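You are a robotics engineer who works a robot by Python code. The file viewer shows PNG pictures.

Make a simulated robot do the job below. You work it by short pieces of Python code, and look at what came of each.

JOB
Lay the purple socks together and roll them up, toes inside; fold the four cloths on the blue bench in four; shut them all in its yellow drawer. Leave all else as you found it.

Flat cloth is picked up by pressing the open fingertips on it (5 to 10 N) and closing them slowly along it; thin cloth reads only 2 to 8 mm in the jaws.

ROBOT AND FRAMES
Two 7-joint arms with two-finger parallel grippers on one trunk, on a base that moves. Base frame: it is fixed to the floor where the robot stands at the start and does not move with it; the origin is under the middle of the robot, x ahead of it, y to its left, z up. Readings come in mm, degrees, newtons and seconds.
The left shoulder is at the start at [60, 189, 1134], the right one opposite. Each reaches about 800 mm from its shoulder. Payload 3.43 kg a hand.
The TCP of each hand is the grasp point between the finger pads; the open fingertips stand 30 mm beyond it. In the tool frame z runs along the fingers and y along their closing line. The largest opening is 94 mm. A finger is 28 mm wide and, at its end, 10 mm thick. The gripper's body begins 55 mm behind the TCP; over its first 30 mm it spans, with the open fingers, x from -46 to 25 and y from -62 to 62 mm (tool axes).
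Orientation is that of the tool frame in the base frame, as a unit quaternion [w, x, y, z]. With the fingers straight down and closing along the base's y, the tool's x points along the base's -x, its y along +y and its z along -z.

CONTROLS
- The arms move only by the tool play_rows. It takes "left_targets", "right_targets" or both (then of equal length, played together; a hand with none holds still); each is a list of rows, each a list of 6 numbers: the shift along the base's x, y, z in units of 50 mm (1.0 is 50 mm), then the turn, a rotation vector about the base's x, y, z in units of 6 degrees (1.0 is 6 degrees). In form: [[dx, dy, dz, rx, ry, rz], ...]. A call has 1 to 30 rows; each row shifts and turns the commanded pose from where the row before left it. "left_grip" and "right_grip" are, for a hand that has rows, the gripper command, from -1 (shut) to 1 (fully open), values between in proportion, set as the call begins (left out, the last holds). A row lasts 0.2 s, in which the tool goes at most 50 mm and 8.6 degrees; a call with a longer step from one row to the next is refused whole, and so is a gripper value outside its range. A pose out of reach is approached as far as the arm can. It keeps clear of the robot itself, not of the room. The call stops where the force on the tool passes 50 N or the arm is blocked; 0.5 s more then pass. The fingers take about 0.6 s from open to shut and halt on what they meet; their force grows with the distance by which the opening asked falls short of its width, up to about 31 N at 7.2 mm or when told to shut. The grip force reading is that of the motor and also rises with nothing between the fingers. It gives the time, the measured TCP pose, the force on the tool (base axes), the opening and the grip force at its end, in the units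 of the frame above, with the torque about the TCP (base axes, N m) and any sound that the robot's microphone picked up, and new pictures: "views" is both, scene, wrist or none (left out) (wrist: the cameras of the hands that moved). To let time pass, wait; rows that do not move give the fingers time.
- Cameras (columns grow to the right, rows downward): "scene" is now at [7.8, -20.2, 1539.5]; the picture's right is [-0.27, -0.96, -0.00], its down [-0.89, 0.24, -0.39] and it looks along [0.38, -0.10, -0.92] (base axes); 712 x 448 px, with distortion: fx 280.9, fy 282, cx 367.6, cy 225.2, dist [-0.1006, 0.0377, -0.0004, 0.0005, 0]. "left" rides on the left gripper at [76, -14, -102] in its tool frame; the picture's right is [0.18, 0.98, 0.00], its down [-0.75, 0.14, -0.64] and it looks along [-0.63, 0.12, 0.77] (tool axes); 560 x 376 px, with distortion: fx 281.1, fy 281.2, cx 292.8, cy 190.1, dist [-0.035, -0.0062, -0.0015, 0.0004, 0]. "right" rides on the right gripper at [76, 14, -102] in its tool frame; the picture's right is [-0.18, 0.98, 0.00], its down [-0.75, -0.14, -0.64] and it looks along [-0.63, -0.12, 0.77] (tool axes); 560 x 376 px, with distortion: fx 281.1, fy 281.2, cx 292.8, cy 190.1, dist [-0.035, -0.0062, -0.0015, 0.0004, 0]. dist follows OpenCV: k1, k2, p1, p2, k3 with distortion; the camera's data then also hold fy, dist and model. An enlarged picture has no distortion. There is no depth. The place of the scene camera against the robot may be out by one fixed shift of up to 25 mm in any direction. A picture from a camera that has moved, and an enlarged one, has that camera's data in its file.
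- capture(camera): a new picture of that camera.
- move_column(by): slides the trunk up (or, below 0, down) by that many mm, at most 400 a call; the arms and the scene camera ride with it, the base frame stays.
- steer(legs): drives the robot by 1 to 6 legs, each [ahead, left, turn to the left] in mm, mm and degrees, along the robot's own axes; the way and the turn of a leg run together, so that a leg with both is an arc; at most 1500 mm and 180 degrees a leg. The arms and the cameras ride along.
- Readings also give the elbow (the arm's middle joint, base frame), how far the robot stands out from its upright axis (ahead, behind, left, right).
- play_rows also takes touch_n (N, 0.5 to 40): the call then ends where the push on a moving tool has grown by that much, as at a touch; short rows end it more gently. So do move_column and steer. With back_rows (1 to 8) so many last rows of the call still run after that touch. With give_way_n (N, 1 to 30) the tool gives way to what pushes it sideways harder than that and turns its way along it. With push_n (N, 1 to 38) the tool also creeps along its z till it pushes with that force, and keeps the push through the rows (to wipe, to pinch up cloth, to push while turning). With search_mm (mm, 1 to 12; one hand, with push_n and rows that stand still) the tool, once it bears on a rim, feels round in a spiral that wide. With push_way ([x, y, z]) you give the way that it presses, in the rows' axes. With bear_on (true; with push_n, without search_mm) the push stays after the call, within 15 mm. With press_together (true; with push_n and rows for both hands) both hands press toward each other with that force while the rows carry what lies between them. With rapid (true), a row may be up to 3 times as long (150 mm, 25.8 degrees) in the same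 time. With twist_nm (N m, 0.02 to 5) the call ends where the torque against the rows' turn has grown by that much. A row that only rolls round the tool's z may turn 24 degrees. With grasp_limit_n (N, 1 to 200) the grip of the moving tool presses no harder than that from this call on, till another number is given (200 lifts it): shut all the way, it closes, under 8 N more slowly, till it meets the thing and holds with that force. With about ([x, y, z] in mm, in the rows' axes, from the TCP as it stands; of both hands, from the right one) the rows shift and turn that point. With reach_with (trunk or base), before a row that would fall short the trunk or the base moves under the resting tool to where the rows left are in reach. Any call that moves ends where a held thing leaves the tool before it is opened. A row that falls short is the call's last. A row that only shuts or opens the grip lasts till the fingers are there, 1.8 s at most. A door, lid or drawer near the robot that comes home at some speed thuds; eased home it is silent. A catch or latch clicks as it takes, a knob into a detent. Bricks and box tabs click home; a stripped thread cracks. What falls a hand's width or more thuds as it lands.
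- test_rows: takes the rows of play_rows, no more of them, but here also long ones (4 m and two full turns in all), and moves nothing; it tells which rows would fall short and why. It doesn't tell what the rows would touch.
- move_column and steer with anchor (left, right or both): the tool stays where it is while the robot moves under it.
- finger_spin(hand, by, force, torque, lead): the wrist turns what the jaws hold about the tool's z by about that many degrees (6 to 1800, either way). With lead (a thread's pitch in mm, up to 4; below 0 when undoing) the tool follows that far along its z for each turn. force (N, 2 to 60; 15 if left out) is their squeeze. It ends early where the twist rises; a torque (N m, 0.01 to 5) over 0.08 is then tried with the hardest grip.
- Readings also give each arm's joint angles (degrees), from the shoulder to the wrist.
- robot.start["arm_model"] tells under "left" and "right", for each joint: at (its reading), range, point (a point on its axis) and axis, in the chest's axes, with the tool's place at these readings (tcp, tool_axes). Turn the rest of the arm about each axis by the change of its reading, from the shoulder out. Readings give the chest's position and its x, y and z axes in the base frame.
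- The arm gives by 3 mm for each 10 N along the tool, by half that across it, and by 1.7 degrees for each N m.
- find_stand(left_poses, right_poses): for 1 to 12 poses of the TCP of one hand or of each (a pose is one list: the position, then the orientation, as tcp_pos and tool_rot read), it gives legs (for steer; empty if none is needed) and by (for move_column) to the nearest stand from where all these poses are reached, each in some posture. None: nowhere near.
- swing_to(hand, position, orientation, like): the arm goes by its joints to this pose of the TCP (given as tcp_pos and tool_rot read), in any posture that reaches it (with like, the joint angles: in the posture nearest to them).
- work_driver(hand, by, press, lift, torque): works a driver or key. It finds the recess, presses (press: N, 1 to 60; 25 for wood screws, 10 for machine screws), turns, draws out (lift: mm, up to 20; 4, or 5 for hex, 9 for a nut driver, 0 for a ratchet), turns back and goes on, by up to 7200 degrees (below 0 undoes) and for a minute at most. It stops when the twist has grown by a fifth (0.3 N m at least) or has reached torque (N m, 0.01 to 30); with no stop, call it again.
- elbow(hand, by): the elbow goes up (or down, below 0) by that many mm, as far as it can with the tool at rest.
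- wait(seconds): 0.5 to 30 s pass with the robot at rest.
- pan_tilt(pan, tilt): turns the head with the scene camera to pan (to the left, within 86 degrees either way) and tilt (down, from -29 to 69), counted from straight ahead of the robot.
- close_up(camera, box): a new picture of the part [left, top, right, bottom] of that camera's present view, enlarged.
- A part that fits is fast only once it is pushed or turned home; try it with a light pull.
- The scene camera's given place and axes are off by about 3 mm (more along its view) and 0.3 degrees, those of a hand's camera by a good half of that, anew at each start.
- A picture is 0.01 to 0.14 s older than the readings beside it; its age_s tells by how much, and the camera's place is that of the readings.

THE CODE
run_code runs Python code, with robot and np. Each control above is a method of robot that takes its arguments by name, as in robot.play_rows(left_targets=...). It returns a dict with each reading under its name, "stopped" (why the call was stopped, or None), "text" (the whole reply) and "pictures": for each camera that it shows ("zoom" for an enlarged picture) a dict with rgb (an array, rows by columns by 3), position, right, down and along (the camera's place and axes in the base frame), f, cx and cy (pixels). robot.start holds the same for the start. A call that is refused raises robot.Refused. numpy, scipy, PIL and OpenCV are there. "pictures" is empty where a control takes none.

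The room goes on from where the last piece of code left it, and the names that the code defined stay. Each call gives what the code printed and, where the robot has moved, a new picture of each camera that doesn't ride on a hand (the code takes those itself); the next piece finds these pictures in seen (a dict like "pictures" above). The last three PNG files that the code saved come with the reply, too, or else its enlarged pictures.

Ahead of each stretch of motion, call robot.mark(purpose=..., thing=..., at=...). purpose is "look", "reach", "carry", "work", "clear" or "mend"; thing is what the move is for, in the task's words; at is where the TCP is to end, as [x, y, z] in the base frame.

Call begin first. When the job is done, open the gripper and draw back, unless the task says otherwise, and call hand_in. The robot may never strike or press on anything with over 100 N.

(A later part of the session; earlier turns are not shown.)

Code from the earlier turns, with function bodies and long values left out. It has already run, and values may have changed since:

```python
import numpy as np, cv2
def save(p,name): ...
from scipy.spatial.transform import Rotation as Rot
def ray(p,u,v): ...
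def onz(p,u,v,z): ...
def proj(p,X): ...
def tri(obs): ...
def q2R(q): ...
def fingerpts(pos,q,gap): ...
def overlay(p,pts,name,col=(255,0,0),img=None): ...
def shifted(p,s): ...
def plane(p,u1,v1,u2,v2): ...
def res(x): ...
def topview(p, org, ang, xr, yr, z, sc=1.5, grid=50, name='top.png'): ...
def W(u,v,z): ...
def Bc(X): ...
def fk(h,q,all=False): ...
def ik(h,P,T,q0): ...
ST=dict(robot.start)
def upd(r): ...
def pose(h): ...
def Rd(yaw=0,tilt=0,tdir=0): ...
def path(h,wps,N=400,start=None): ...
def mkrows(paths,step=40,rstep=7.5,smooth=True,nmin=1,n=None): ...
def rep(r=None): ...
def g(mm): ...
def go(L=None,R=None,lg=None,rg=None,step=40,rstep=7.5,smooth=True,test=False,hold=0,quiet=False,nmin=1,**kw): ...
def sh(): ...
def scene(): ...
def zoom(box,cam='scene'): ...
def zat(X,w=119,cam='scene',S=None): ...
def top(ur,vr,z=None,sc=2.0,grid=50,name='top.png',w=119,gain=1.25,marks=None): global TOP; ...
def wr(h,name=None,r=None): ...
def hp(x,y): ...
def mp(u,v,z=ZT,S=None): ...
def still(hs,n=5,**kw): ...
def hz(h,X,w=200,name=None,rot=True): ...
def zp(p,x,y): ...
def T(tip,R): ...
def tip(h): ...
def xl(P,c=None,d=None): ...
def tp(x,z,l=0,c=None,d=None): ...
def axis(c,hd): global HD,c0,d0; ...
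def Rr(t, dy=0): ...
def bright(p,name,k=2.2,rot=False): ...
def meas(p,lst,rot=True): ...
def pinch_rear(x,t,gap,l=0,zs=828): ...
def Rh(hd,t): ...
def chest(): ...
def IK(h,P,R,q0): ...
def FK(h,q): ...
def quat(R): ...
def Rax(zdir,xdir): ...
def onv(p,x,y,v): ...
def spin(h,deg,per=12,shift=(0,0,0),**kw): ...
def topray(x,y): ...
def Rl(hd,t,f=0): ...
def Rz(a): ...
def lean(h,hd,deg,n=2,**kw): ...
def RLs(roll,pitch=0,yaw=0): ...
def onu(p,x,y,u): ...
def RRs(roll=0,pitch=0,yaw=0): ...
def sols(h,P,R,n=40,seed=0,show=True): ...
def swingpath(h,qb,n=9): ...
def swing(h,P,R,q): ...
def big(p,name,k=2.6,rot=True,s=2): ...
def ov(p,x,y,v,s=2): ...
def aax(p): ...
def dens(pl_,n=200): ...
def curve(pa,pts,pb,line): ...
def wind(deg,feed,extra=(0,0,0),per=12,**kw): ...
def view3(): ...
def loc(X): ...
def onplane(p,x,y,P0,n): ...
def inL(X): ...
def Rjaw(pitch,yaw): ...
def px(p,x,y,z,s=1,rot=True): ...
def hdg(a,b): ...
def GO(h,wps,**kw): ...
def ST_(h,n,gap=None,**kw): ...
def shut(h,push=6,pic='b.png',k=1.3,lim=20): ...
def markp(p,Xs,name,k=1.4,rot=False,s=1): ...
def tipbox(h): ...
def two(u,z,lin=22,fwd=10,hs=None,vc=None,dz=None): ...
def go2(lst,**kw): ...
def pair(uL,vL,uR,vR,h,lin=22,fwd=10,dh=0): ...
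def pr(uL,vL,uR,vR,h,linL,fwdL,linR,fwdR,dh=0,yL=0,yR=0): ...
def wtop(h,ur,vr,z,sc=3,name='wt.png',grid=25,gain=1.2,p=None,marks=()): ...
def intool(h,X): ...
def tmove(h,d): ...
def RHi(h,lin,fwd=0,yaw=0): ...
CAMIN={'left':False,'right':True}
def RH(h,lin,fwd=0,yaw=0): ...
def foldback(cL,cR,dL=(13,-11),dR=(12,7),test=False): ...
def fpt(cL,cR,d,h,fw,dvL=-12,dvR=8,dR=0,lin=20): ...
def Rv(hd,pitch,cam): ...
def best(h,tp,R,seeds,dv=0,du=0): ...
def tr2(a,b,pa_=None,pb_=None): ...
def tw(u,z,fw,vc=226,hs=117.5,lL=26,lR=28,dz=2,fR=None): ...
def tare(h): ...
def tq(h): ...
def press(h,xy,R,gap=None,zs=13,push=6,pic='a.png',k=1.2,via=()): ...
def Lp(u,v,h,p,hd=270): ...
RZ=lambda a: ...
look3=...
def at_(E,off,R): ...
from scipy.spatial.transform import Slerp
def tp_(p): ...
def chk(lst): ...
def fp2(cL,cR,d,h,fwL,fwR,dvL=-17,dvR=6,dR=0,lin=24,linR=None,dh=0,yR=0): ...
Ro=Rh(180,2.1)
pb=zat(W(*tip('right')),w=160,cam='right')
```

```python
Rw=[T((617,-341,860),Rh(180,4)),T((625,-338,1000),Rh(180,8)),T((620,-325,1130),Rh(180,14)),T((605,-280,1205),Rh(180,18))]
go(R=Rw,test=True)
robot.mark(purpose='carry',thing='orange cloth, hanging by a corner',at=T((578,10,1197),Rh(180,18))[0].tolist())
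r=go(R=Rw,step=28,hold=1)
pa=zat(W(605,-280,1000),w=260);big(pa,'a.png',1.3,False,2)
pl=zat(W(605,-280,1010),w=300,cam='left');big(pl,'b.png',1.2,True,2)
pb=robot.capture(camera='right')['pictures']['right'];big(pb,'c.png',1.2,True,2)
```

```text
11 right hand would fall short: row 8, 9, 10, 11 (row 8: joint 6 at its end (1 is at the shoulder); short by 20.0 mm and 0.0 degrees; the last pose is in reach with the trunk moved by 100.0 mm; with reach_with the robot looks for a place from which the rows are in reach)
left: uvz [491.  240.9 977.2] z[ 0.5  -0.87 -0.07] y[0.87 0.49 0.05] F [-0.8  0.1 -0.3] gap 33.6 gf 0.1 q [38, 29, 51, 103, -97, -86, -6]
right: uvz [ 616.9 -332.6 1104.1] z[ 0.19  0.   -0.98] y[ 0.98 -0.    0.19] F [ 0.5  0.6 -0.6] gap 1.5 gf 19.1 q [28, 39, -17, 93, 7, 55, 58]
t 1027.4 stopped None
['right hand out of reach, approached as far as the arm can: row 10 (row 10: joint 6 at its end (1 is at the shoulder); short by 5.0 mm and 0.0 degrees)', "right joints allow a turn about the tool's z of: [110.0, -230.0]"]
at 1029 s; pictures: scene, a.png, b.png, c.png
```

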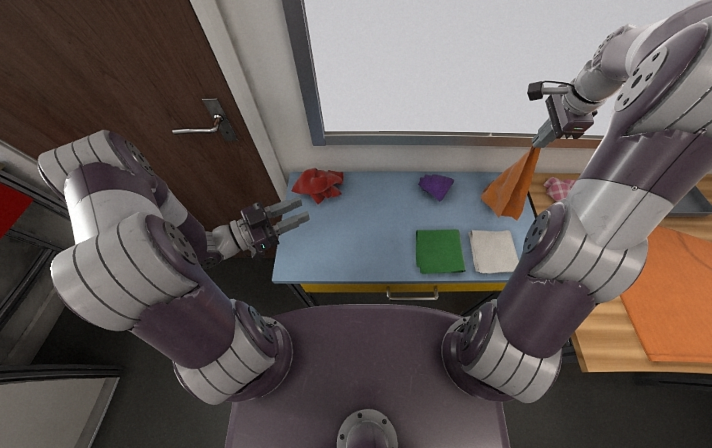

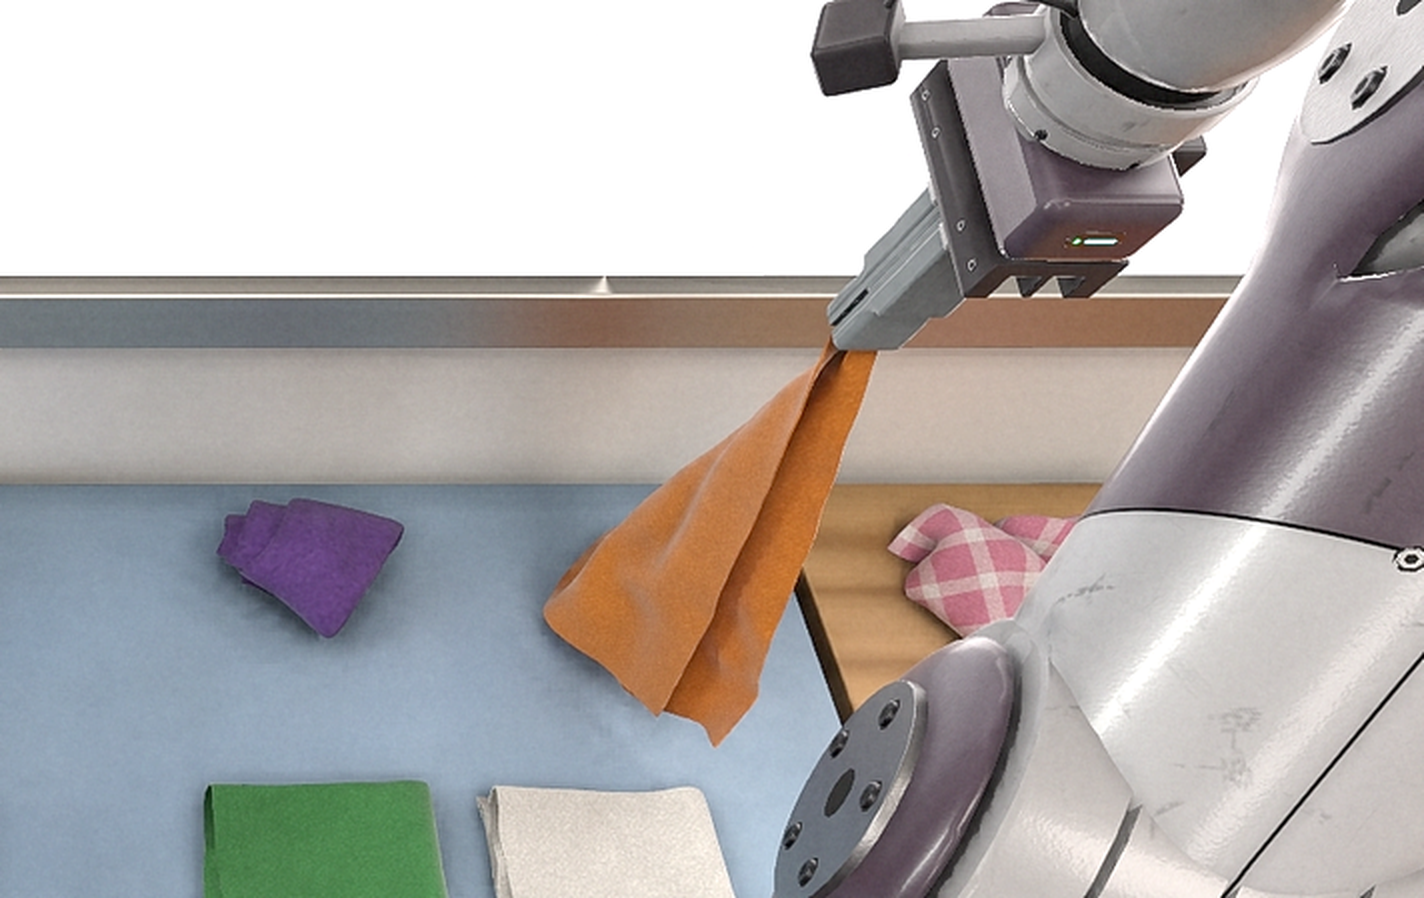

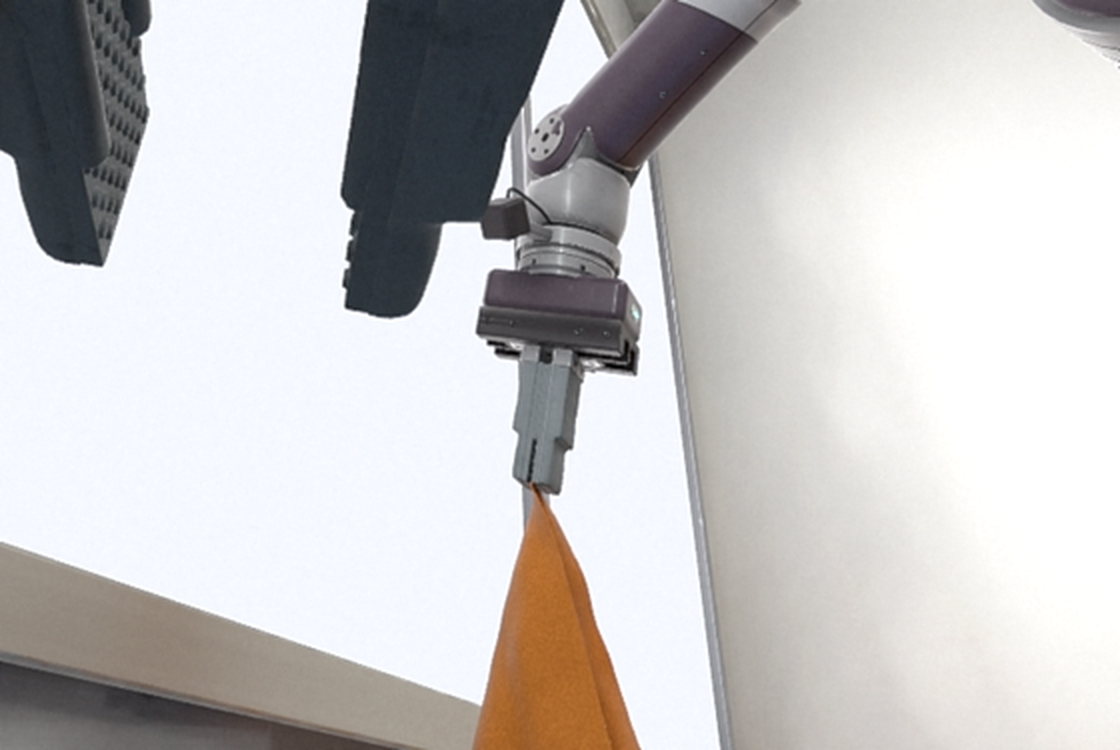

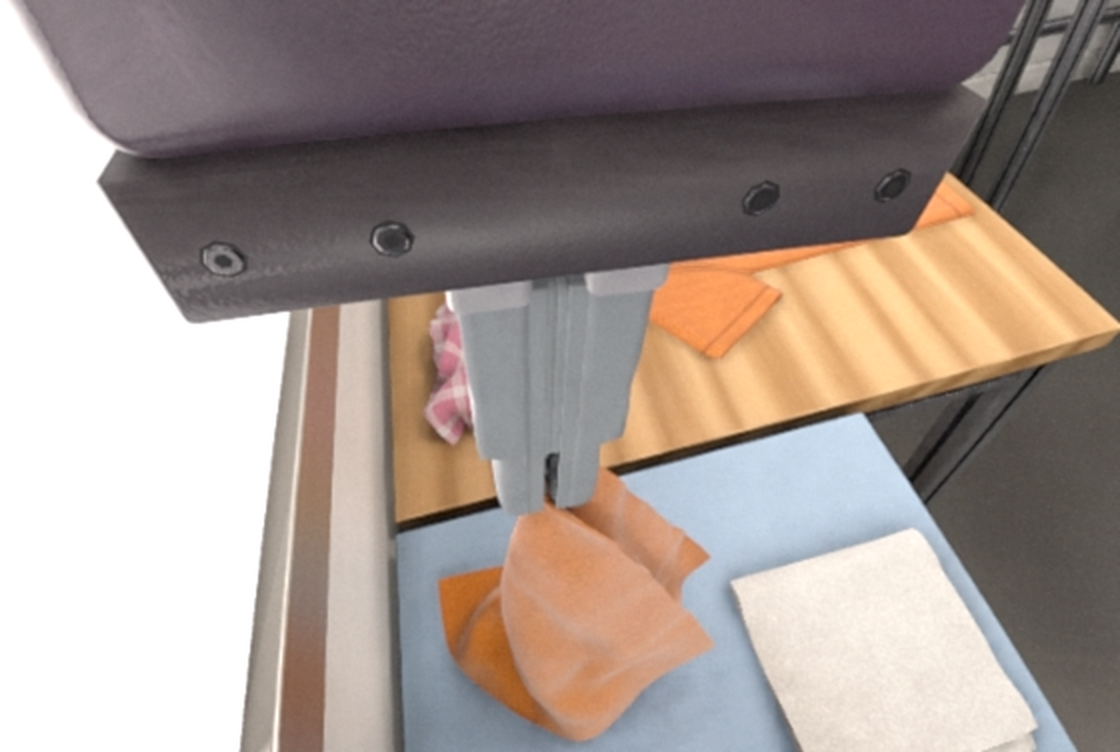

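```python
Xa,e=tr2((660,714),(712,645),pa,pb);print('cam-side corner',Xa,e)
Xb,e=tr2((716,745),(709,557),pa,pb);print('other corner',Xb,e)
Xl,e=tr2((545,612),(585,740),pa,pb);print('lobe',Xl,e)
Xm,e=tr2((757,695),(680,530),pa,pb);print('other hem',Xm,e)
for yaw,td in[(-135,5),(-160,0),(-170,355),(-180,350)]:
    Rw=[T((610,-325,1140),Rd(-95,24,345)),T((592,-260,1200),Rd(-90+(yaw+90)*0.35,33,345)),T((582,-110,1205),Rd(-90+(yaw+90)*0.75,33,355)),T((580,0,1197),Rd(yaw,33,td))]
    q=np.array(ST['right_joint angles'],float)
    for b in Rw: q,e=IK('right',b[0],b[1],q);print('   ',q.round(0).astype(int).tolist(),round(e,1))
    go(R=Rw,test=True)
```

```text
cam-side corner [ 559.5 -321.9  844.7] [3.0, 3.0]
other corner [ 544.6 -365.1  832.6] [6.6, 6.6]
lobe [ 647.4 -290.5  816.6] [1.3, 1.3]
other hem [ 560.  -377.5  861.1] [5.6, 5.6]
    [28, 25, -18, 106, 8, 44, 62] 0.0
    [21, 11, -20, 117, 5, 39, 82] 0.0
    [-4, 6, -21, 123, -7, 40, 132] 0.0
    [-21, 9, -21, 121, -14, 40, 164] 0.0
11 every row is in reach
    [28, 25, -18, 106, 8, 44, 62] 0.0
    [21, 11, -20, 117, 5, 39, 90] 0.0
    [-4, 6, -21, 123, -7, 40, 151] 0.0
    [-15, 11, -26, 123, -3, 40, 172] 41.2
12 right hand would fall short: row 11, 12 (row 11: joint 7 at its end (1 is at the shoulder); short by 18.0 mm and 3.0 degrees; another posture of the arm reaches the last pose; with reach_with the robot looks for a place from which the rows are in reach)
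    [28, 25, -18, 106, 8, 44, 62] 0.0
    [21, 11, -20, 117, 5, 39, 94] 0.0
    [-4, 6, -21, 123, -7, 40, 158] 0.0
    [-11, 4, -12, 118, 3, 37, 172] 69.1
13 right hand would fall short: row 11, 12, 13 (row 11: joint 7 at its end (1 is at the shoulder); short by 4.0 mm and 1.0 degrees; another posture of the arm reaches the last pose; with reach_with the robot looks for a place from which the rows are in reach)
    [28, 25, -18, 106, 8, 44, 62] 0.0
    [21, 11, -20, 117, 5, 39, 97] 0.0
    [-4, 6, -21, 123, -7, 40, 165] 0.0
    [-8, 3, -12, 121, 9, 34, 172] 96.1
14 right hand would fall short: row 12, 13, 14 (row 12: joint 3, 7 at its end (1 is at the shoulder); short by 23.0 mm and 5.0 degrees; another posture of the arm reaches the last pose; with reach_with the robot looks for a place from which the rows are in reach)
at 1029 s; pictures: scene
```

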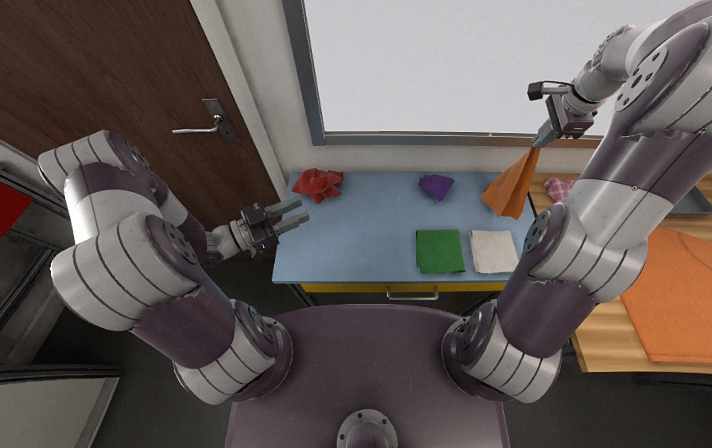

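```python
yaw,td=-137,0
Rw=[T((612,-328,1140),Rd(-95,24,345)),T((594,-268,1203),Rd(-105,32,345)),T((582,-120,1207),Rd(-124,32,352)),T((580,-25,1200),Rd(-134,31,358)),T((580,0,1197),Rd(yaw,31,td))]
t=robot.test_rows(right_targets=mkrows({'right':path('right',Rw)},30,7.5)['right'].tolist())['text'];print(t)
if 'every row' in t:
    r=go(R=Rw[:3],step=26,quiet=True) if False else None
    rows=mkrows({'right':path('right',Rw)},22,7.5)['right']
    # ease out over the last stretch so that the cloth sways little
    P=np.r_[np.zeros((1,6)),np.cumsum(rows,0)];N=len(rows);s=np.linspace(0,1,N+7);s=(1-(1-s)**1.7)*N
    rows=np.diff(np.stack([np.interp(s,np.arange(N+1),P[:,i]) for i in range(6)],1),axis=0)
    print(len(rows),np.linalg.norm(rows[:,:3],axis=1).max()*50,np.linalg.norm(rows[:,3:],axis=1).max()*6)
    r=upd(robot.play_rows(right_targets=rows.tolist()));rep(r)
    look3((575,20,965))
```

```text
every row is in reach
26 29.000454244234298 5.914947304090608
left: uvz [490.7 242.  976.8] z[ 0.5  -0.87 -0.07] y[0.87 0.49 0.05] F [-0.9 -0.1 -0.4] gap 33.6 gf 0.1 q [38, 29, 51, 103, -97, -86, -5]
right: uvz [5.6330e+02 2.0000e-01 1.2222e+03] z[ 0.52 -0.01 -0.86] y[ 0.59 -0.73  0.36] F [ 0.1  1.2 -1.3] gap 1.5 gf 19.3 q [-23, 8, -16, 116, -18, 44, 170]
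t 1035.5 stopped None
["right joints allow a turn about the tool's z of: [0.0, -340.0]"]
at 1037 s; pictures: scene, a.png, b.png, c.png
```

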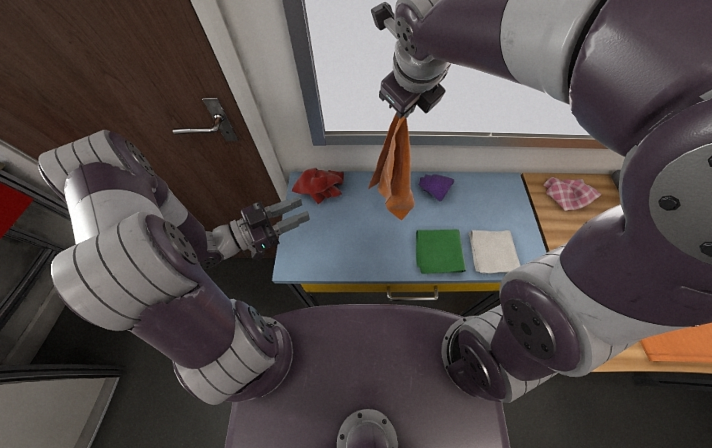

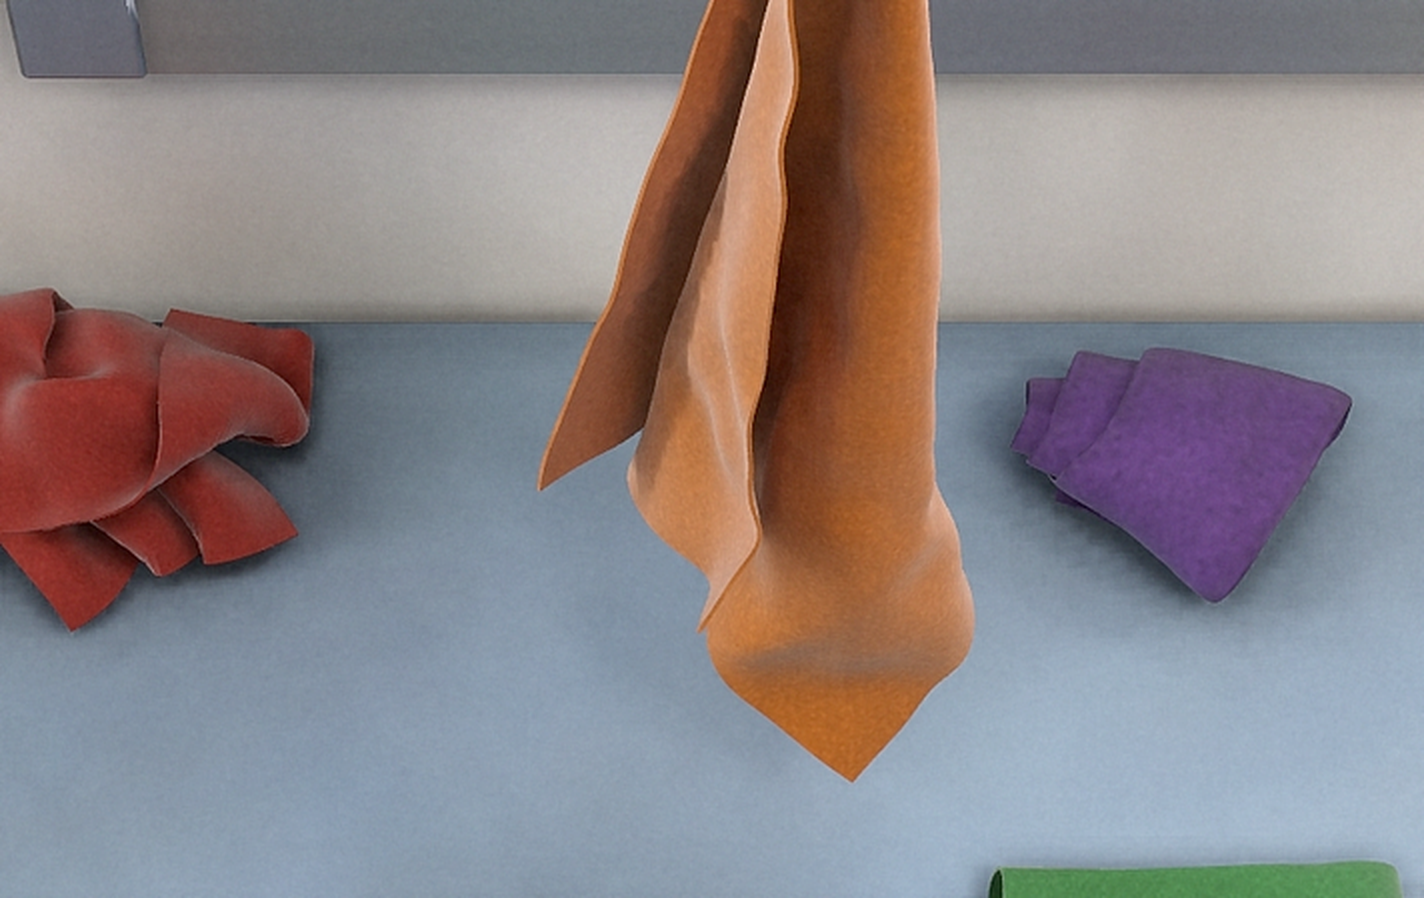

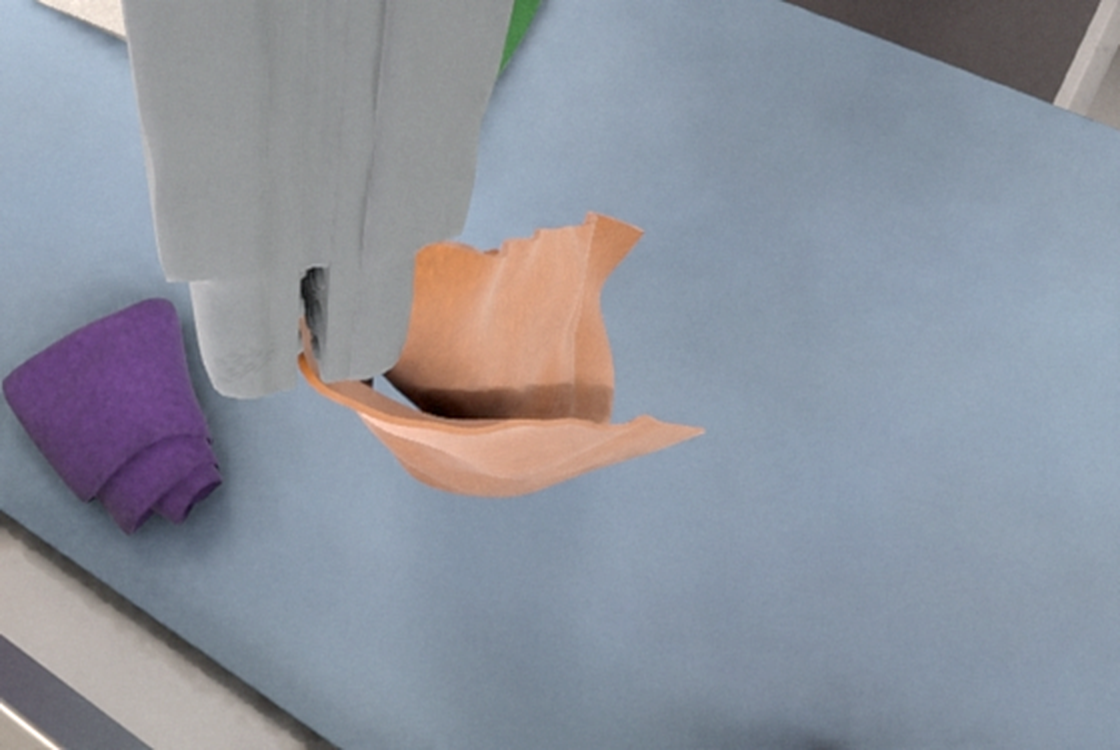

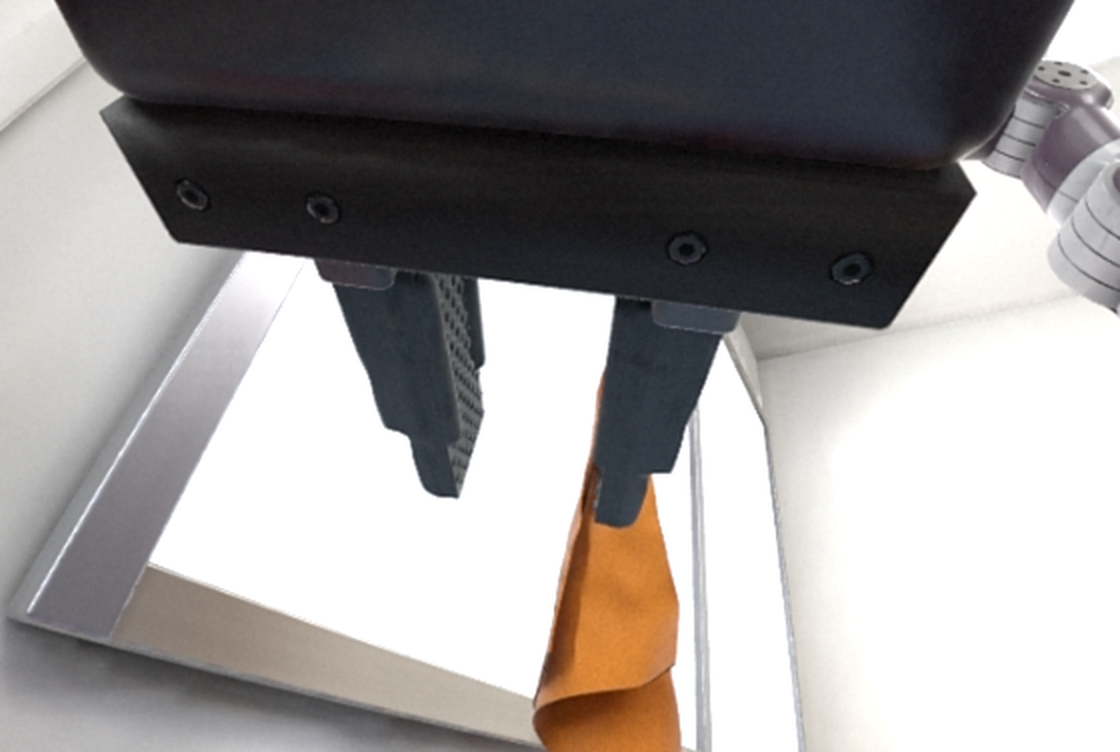

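```python
X,e=tr2((540,490),(706,432),pa,pb);print('corner',X,e)
print('edge',tr2((605,315),(645,417),pa,pb))
print('other',tr2((700,632),(643,232),pa,pb))
for p_ in [(706,432),(620,462),(540,490),(490,497)]: print(px(pb,*p_,X[2]-3,2).round(0))
pl3=zat(W(*X),w=140,cam='left');big(pl3,'c.png',1.3,True,2);print((np.array(zp(pl3,*proj(pl3,W(*X))[0]))*2).round(0))
```

```text
corner [570.8  67.  954.9] [1.8, 1.8]
edge (array([ 573.9,   49.7, 1022. ]), [0.6, 0.6])
other (array([524.3,  25.4, 955. ]), [1.9, 1.9])
[571.  69. 952.]
[591.  51. 952.]
[611.  34. 952.]
[621.  21. 952.]
[553. 362.]
at 1037 s; pictures: c.png
```

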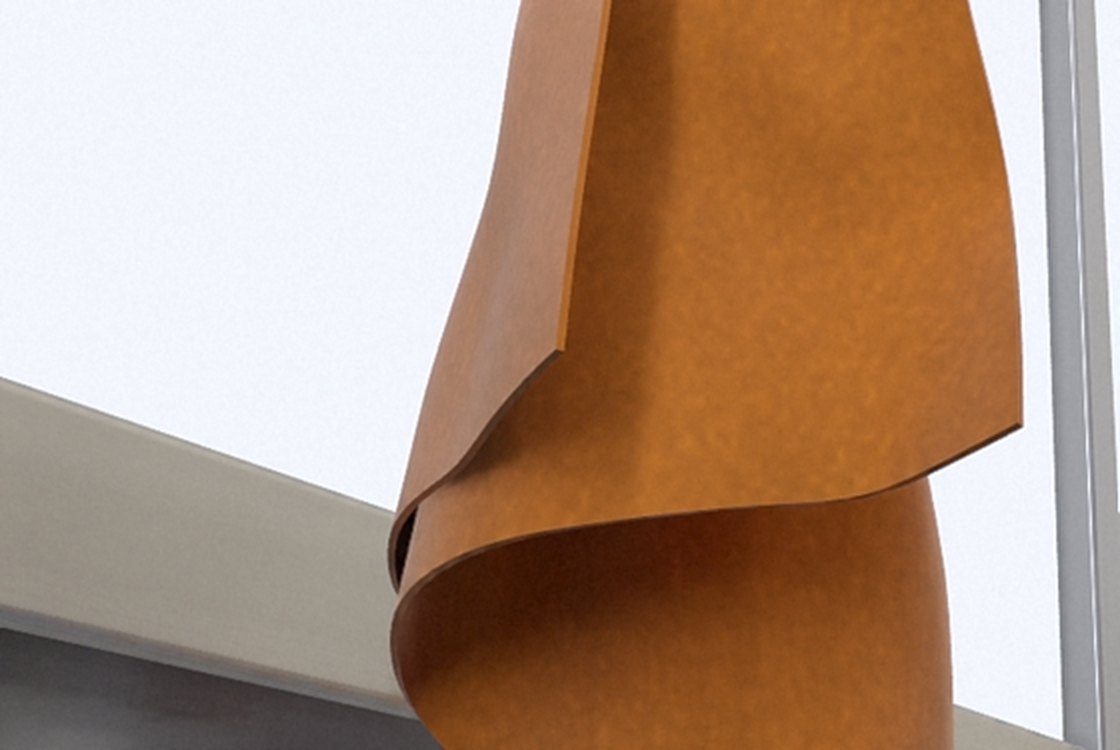

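```python
X,e=tr2((540,490),(562,350),pa,pl3);print(X,e)
Rc=RLs(180,5,43)
robot.mark(purpose='reach',thing='orange cloth, second corner',at=T(at_(X,(9,0,-16),Rc),Rc)[0].tolist())
r=go(L=[T(at_(X,(9,0,60),Rc),RLs(180,5,40)),T(at_(X,(9,0,12),Rc),Rc)],lg=32,step=24,hold=1)
pl2=zat(W(*X),w=240,cam='left');big(pl2,'b.png',1.5,True,2)
pa=zat(W(*X),w=119);big(pa,'a.png',1.3,False,2)
```

```text
[570.1  65.3 956.3] [0.5, 0.5]
left: uvz [541.2  94.  968.5] z[ 0.68 -0.73 -0.07] y[0.73 0.68 0.06] F [-0.7 -0.1 -0.3] gap 33.6 gf 0.1 q [-4, 28, 56, 107, -42, -94, -10]
right: uvz [ 5.6350e+02 -2.0000e-01  1.2221e+03] z[ 0.52 -0.01 -0.86] y[ 0.59 -0.73  0.36] F [ 0.1  1.  -1.3] gap 1.5 gf 19.8 q [-23, 8, -16, 116, -18, 44, 170]
t 1038.7 stopped None
["left joints allow a turn about the tool's z of: [170.0, -190.0]"]
at 1039 s; pictures: scene, b.png, a.png
```

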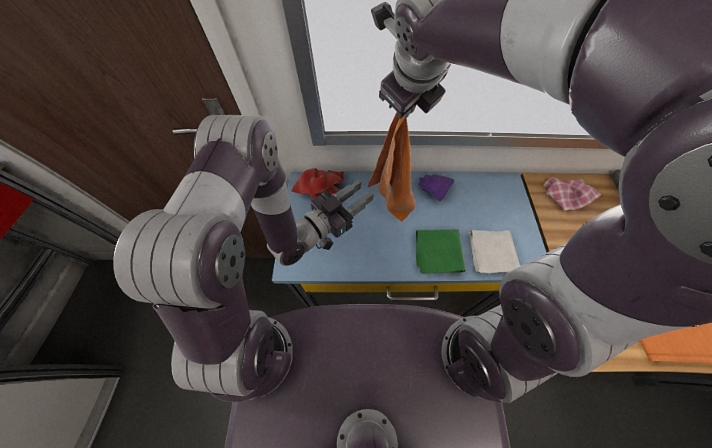

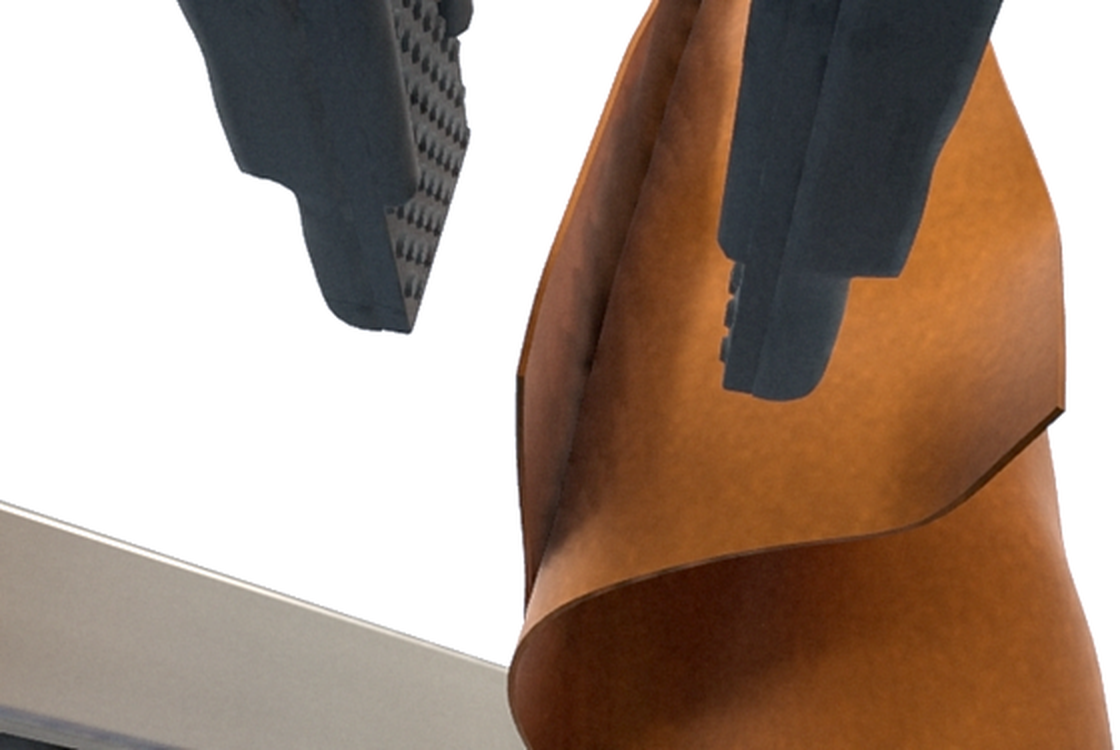

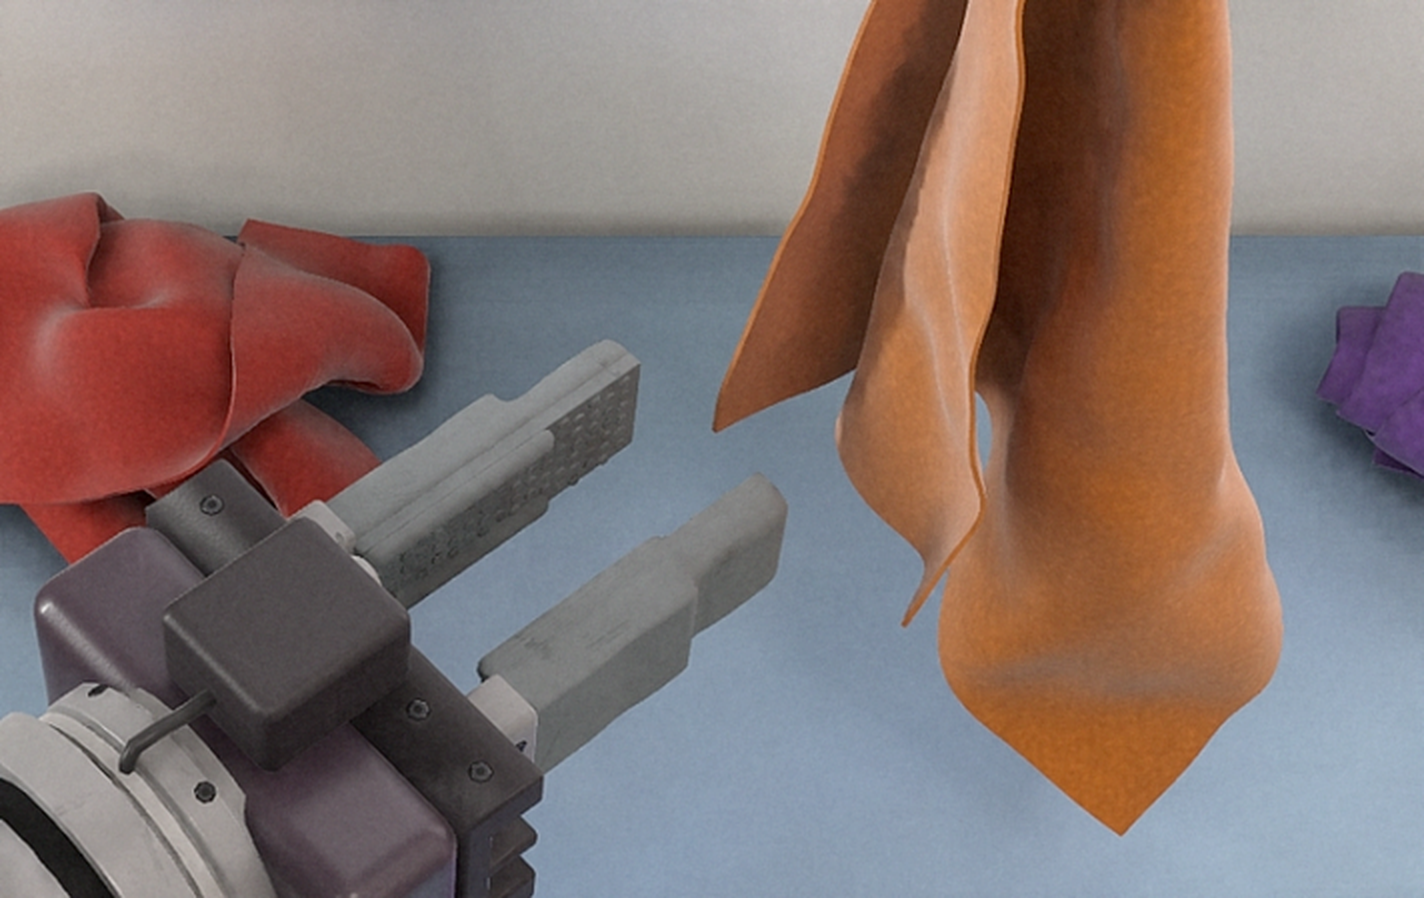

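```python
X,e=tr2((716,432),(520,376),pa,pl2);c=intool('left',W(*X));print(X,e,c)
d=c-np.array([6,0,-17]);print(d)
assert abs(d[1])<8 and abs(d[0])<10 and 18<d[2]<42
r=go(L=[tmove('left',d)],step=12,quiet=True)
ST_('left',4,gap=0,grasp_limit_n=20)
pl2=zat(W(*tip('left')),w=240,cam='left');big(pl2,'b.png',1.5,True,2)
pa=zat(W(*X),w=119);big(pa,'a.png',1.3,False,2)
```

```text
[575.3  65.7 955.6] [0.7, 0.7] [10.2  4.9 14.7]
[ 4.2  4.9 31.7]
left: uvz [566.   75.  962.3] z[ 0.68 -0.73 -0.07] y[0.73 0.68 0.06] F [-1.1  0.2 -0.2] gap 1.9 gf 18.8 q [-8, 31, 53, 102, -38, -91, -8]
right: uvz [ 5.6340e+02 -4.0000e-01  1.2222e+03] z[ 0.52 -0.01 -0.86] y[ 0.59 -0.73  0.36] F [-0.2  0.9 -1. ] gap 1.5 gf 19.0 q [-23, 8, -16, 116, -18, 44, 170]
t 1042.2 stopped None
["left joints allow a turn about the tool's z of: [170.0, -180.0]"]
at 1042 s; pictures: scene, b.png, a.png
```

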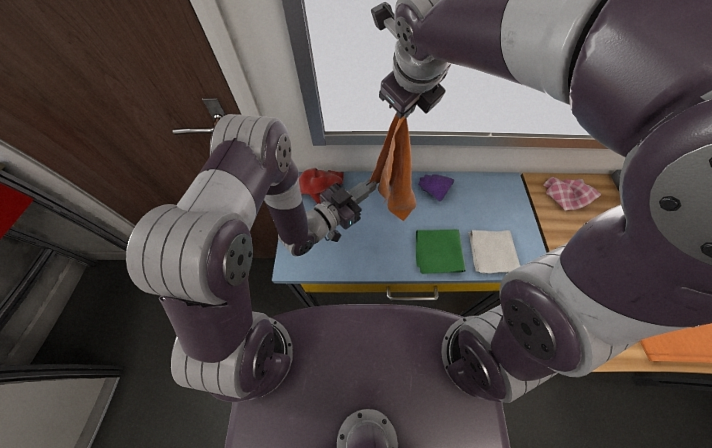

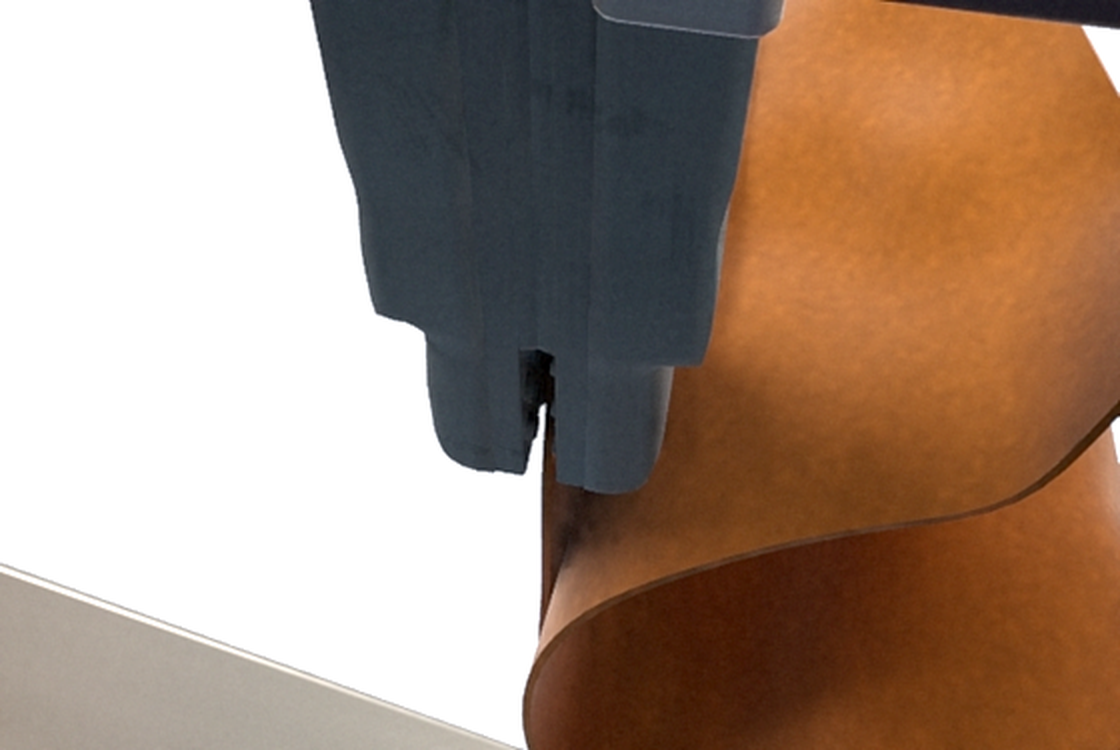

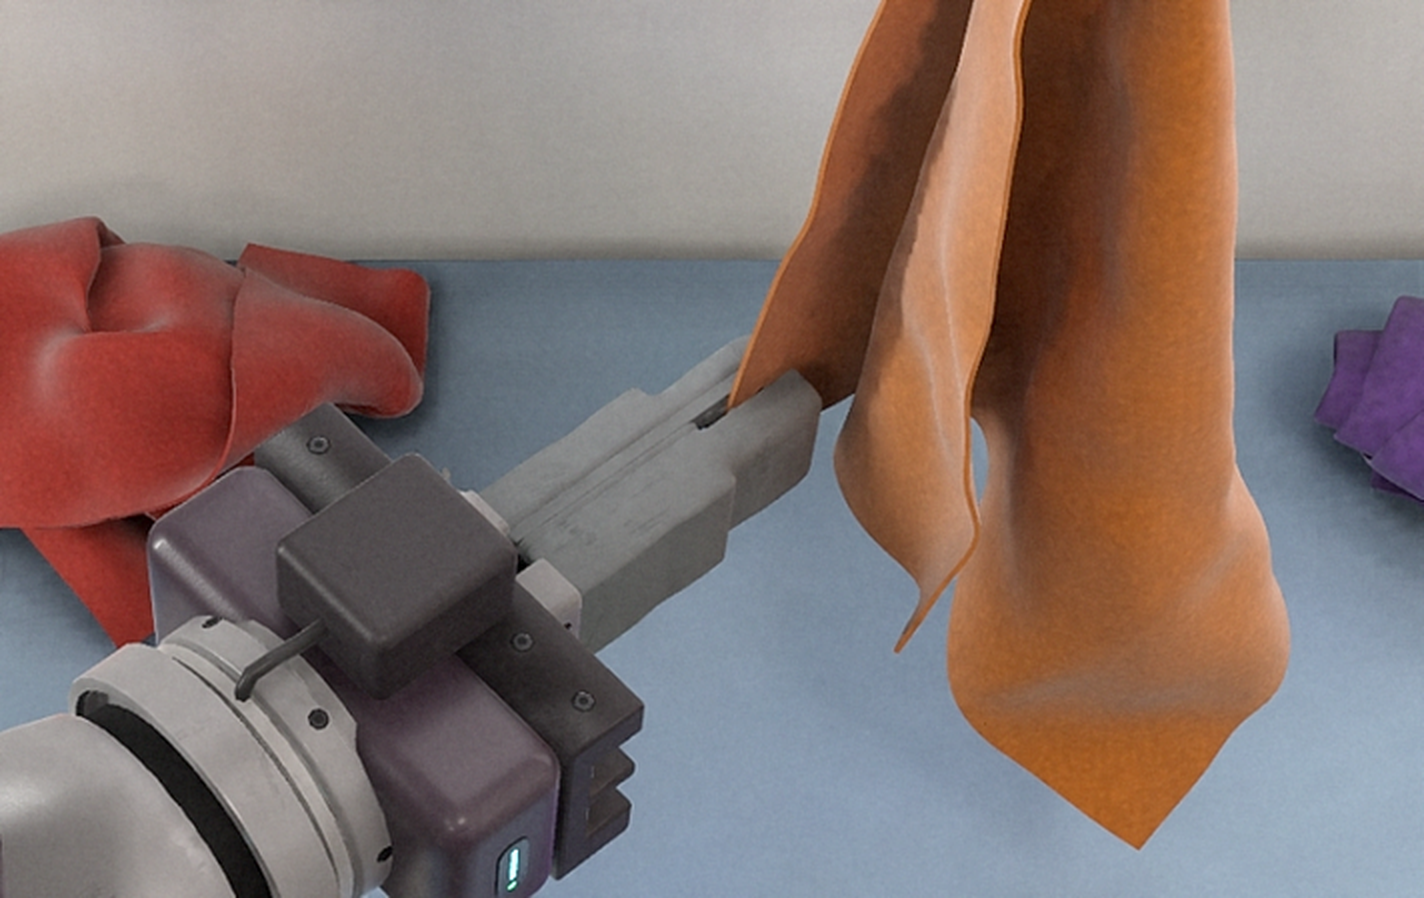

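```python
CAMIN['right']=True
k=dict(vc=219,dz=15,hs=114.5)
Ra=pose('right')[1];Rb=RH('right',28,14);sl=Slerp([0,1],Rot.concatenate([Ra,Rb]))
SP=[(T((588,120,975),RH('left',74,8,30)),T((574,14,1182),sl(0.25))),
    (T((580,195,1000),RH('left',60,10,14)),T((558,42,1168),sl(0.5))),
    (T((545,282,1038),RH('left',40,13)),T((530,80,1138),sl(0.78))),
    tw(500,1078,14,**k)]
chk(SP);t=go2(SP,test=True)['text']
if 'every row' in t:
    robot.mark(purpose='work',thing='orange cloth: spread it by two corners',at=SP[-1][0][0].tolist())
    r=go2(SP,step=26,rstep=6,hold=2)
    pa=zat(W(505,218,980),w=230);big(pa,'a.png',1.3,False,2)
    pl=robot.capture(camera='left')['pictures']['left'];big(pl,'b.png',1.3,True,2)
```

```text
d 233 left [10, 24, 44, 105, -70, -72, -2] e0.0 right [-19, 7, -15, 119, -3, 39, 145] e0.0 
d 228 left [21, 21, 32, 101, -105, -64, 17] e0.0 right [-19, 7, -14, 121, 11, 37, 123] e0.0 
d 226 left [28, 13, 24, 101, -133, -63, 27] e0.0 right [-21, 8, -12, 125, 26, 35, 100] e0.0 
d 229 left [33, 0, 21, 108, -146, -60, 34] e0.0 right [-22, 9, -7, 129, 42, 32, 76] e0.0 
10 every row is in reach
left: uvz [ 494.2  347.2 1104.1] z[ 0.21 -0.44 -0.87] y[0.97 0.   0.24] F [-0.6  0.1 -0.6] gap 1.9 gf 18.9 q [33, 1, 19, 109, -146, -60, 34]
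right: uvz [ 493.3   90.1 1118.7] z[ 0.22  0.47 -0.85] y[ 0.97 -0.01  0.24] F [-0.6  0.7 -0.4] gap 1.5 gf 19.0 q [-22, 8, -6, 129, 42, 32, 76]
t 1046.1 stopped None
["left joints allow a turn about the tool's z of: [210.0, -140.0]", "right joints allow a turn about the tool's z of: [90.0, -250.0]"]
at 1048 s; pictures: scene, a.png, b.png
```

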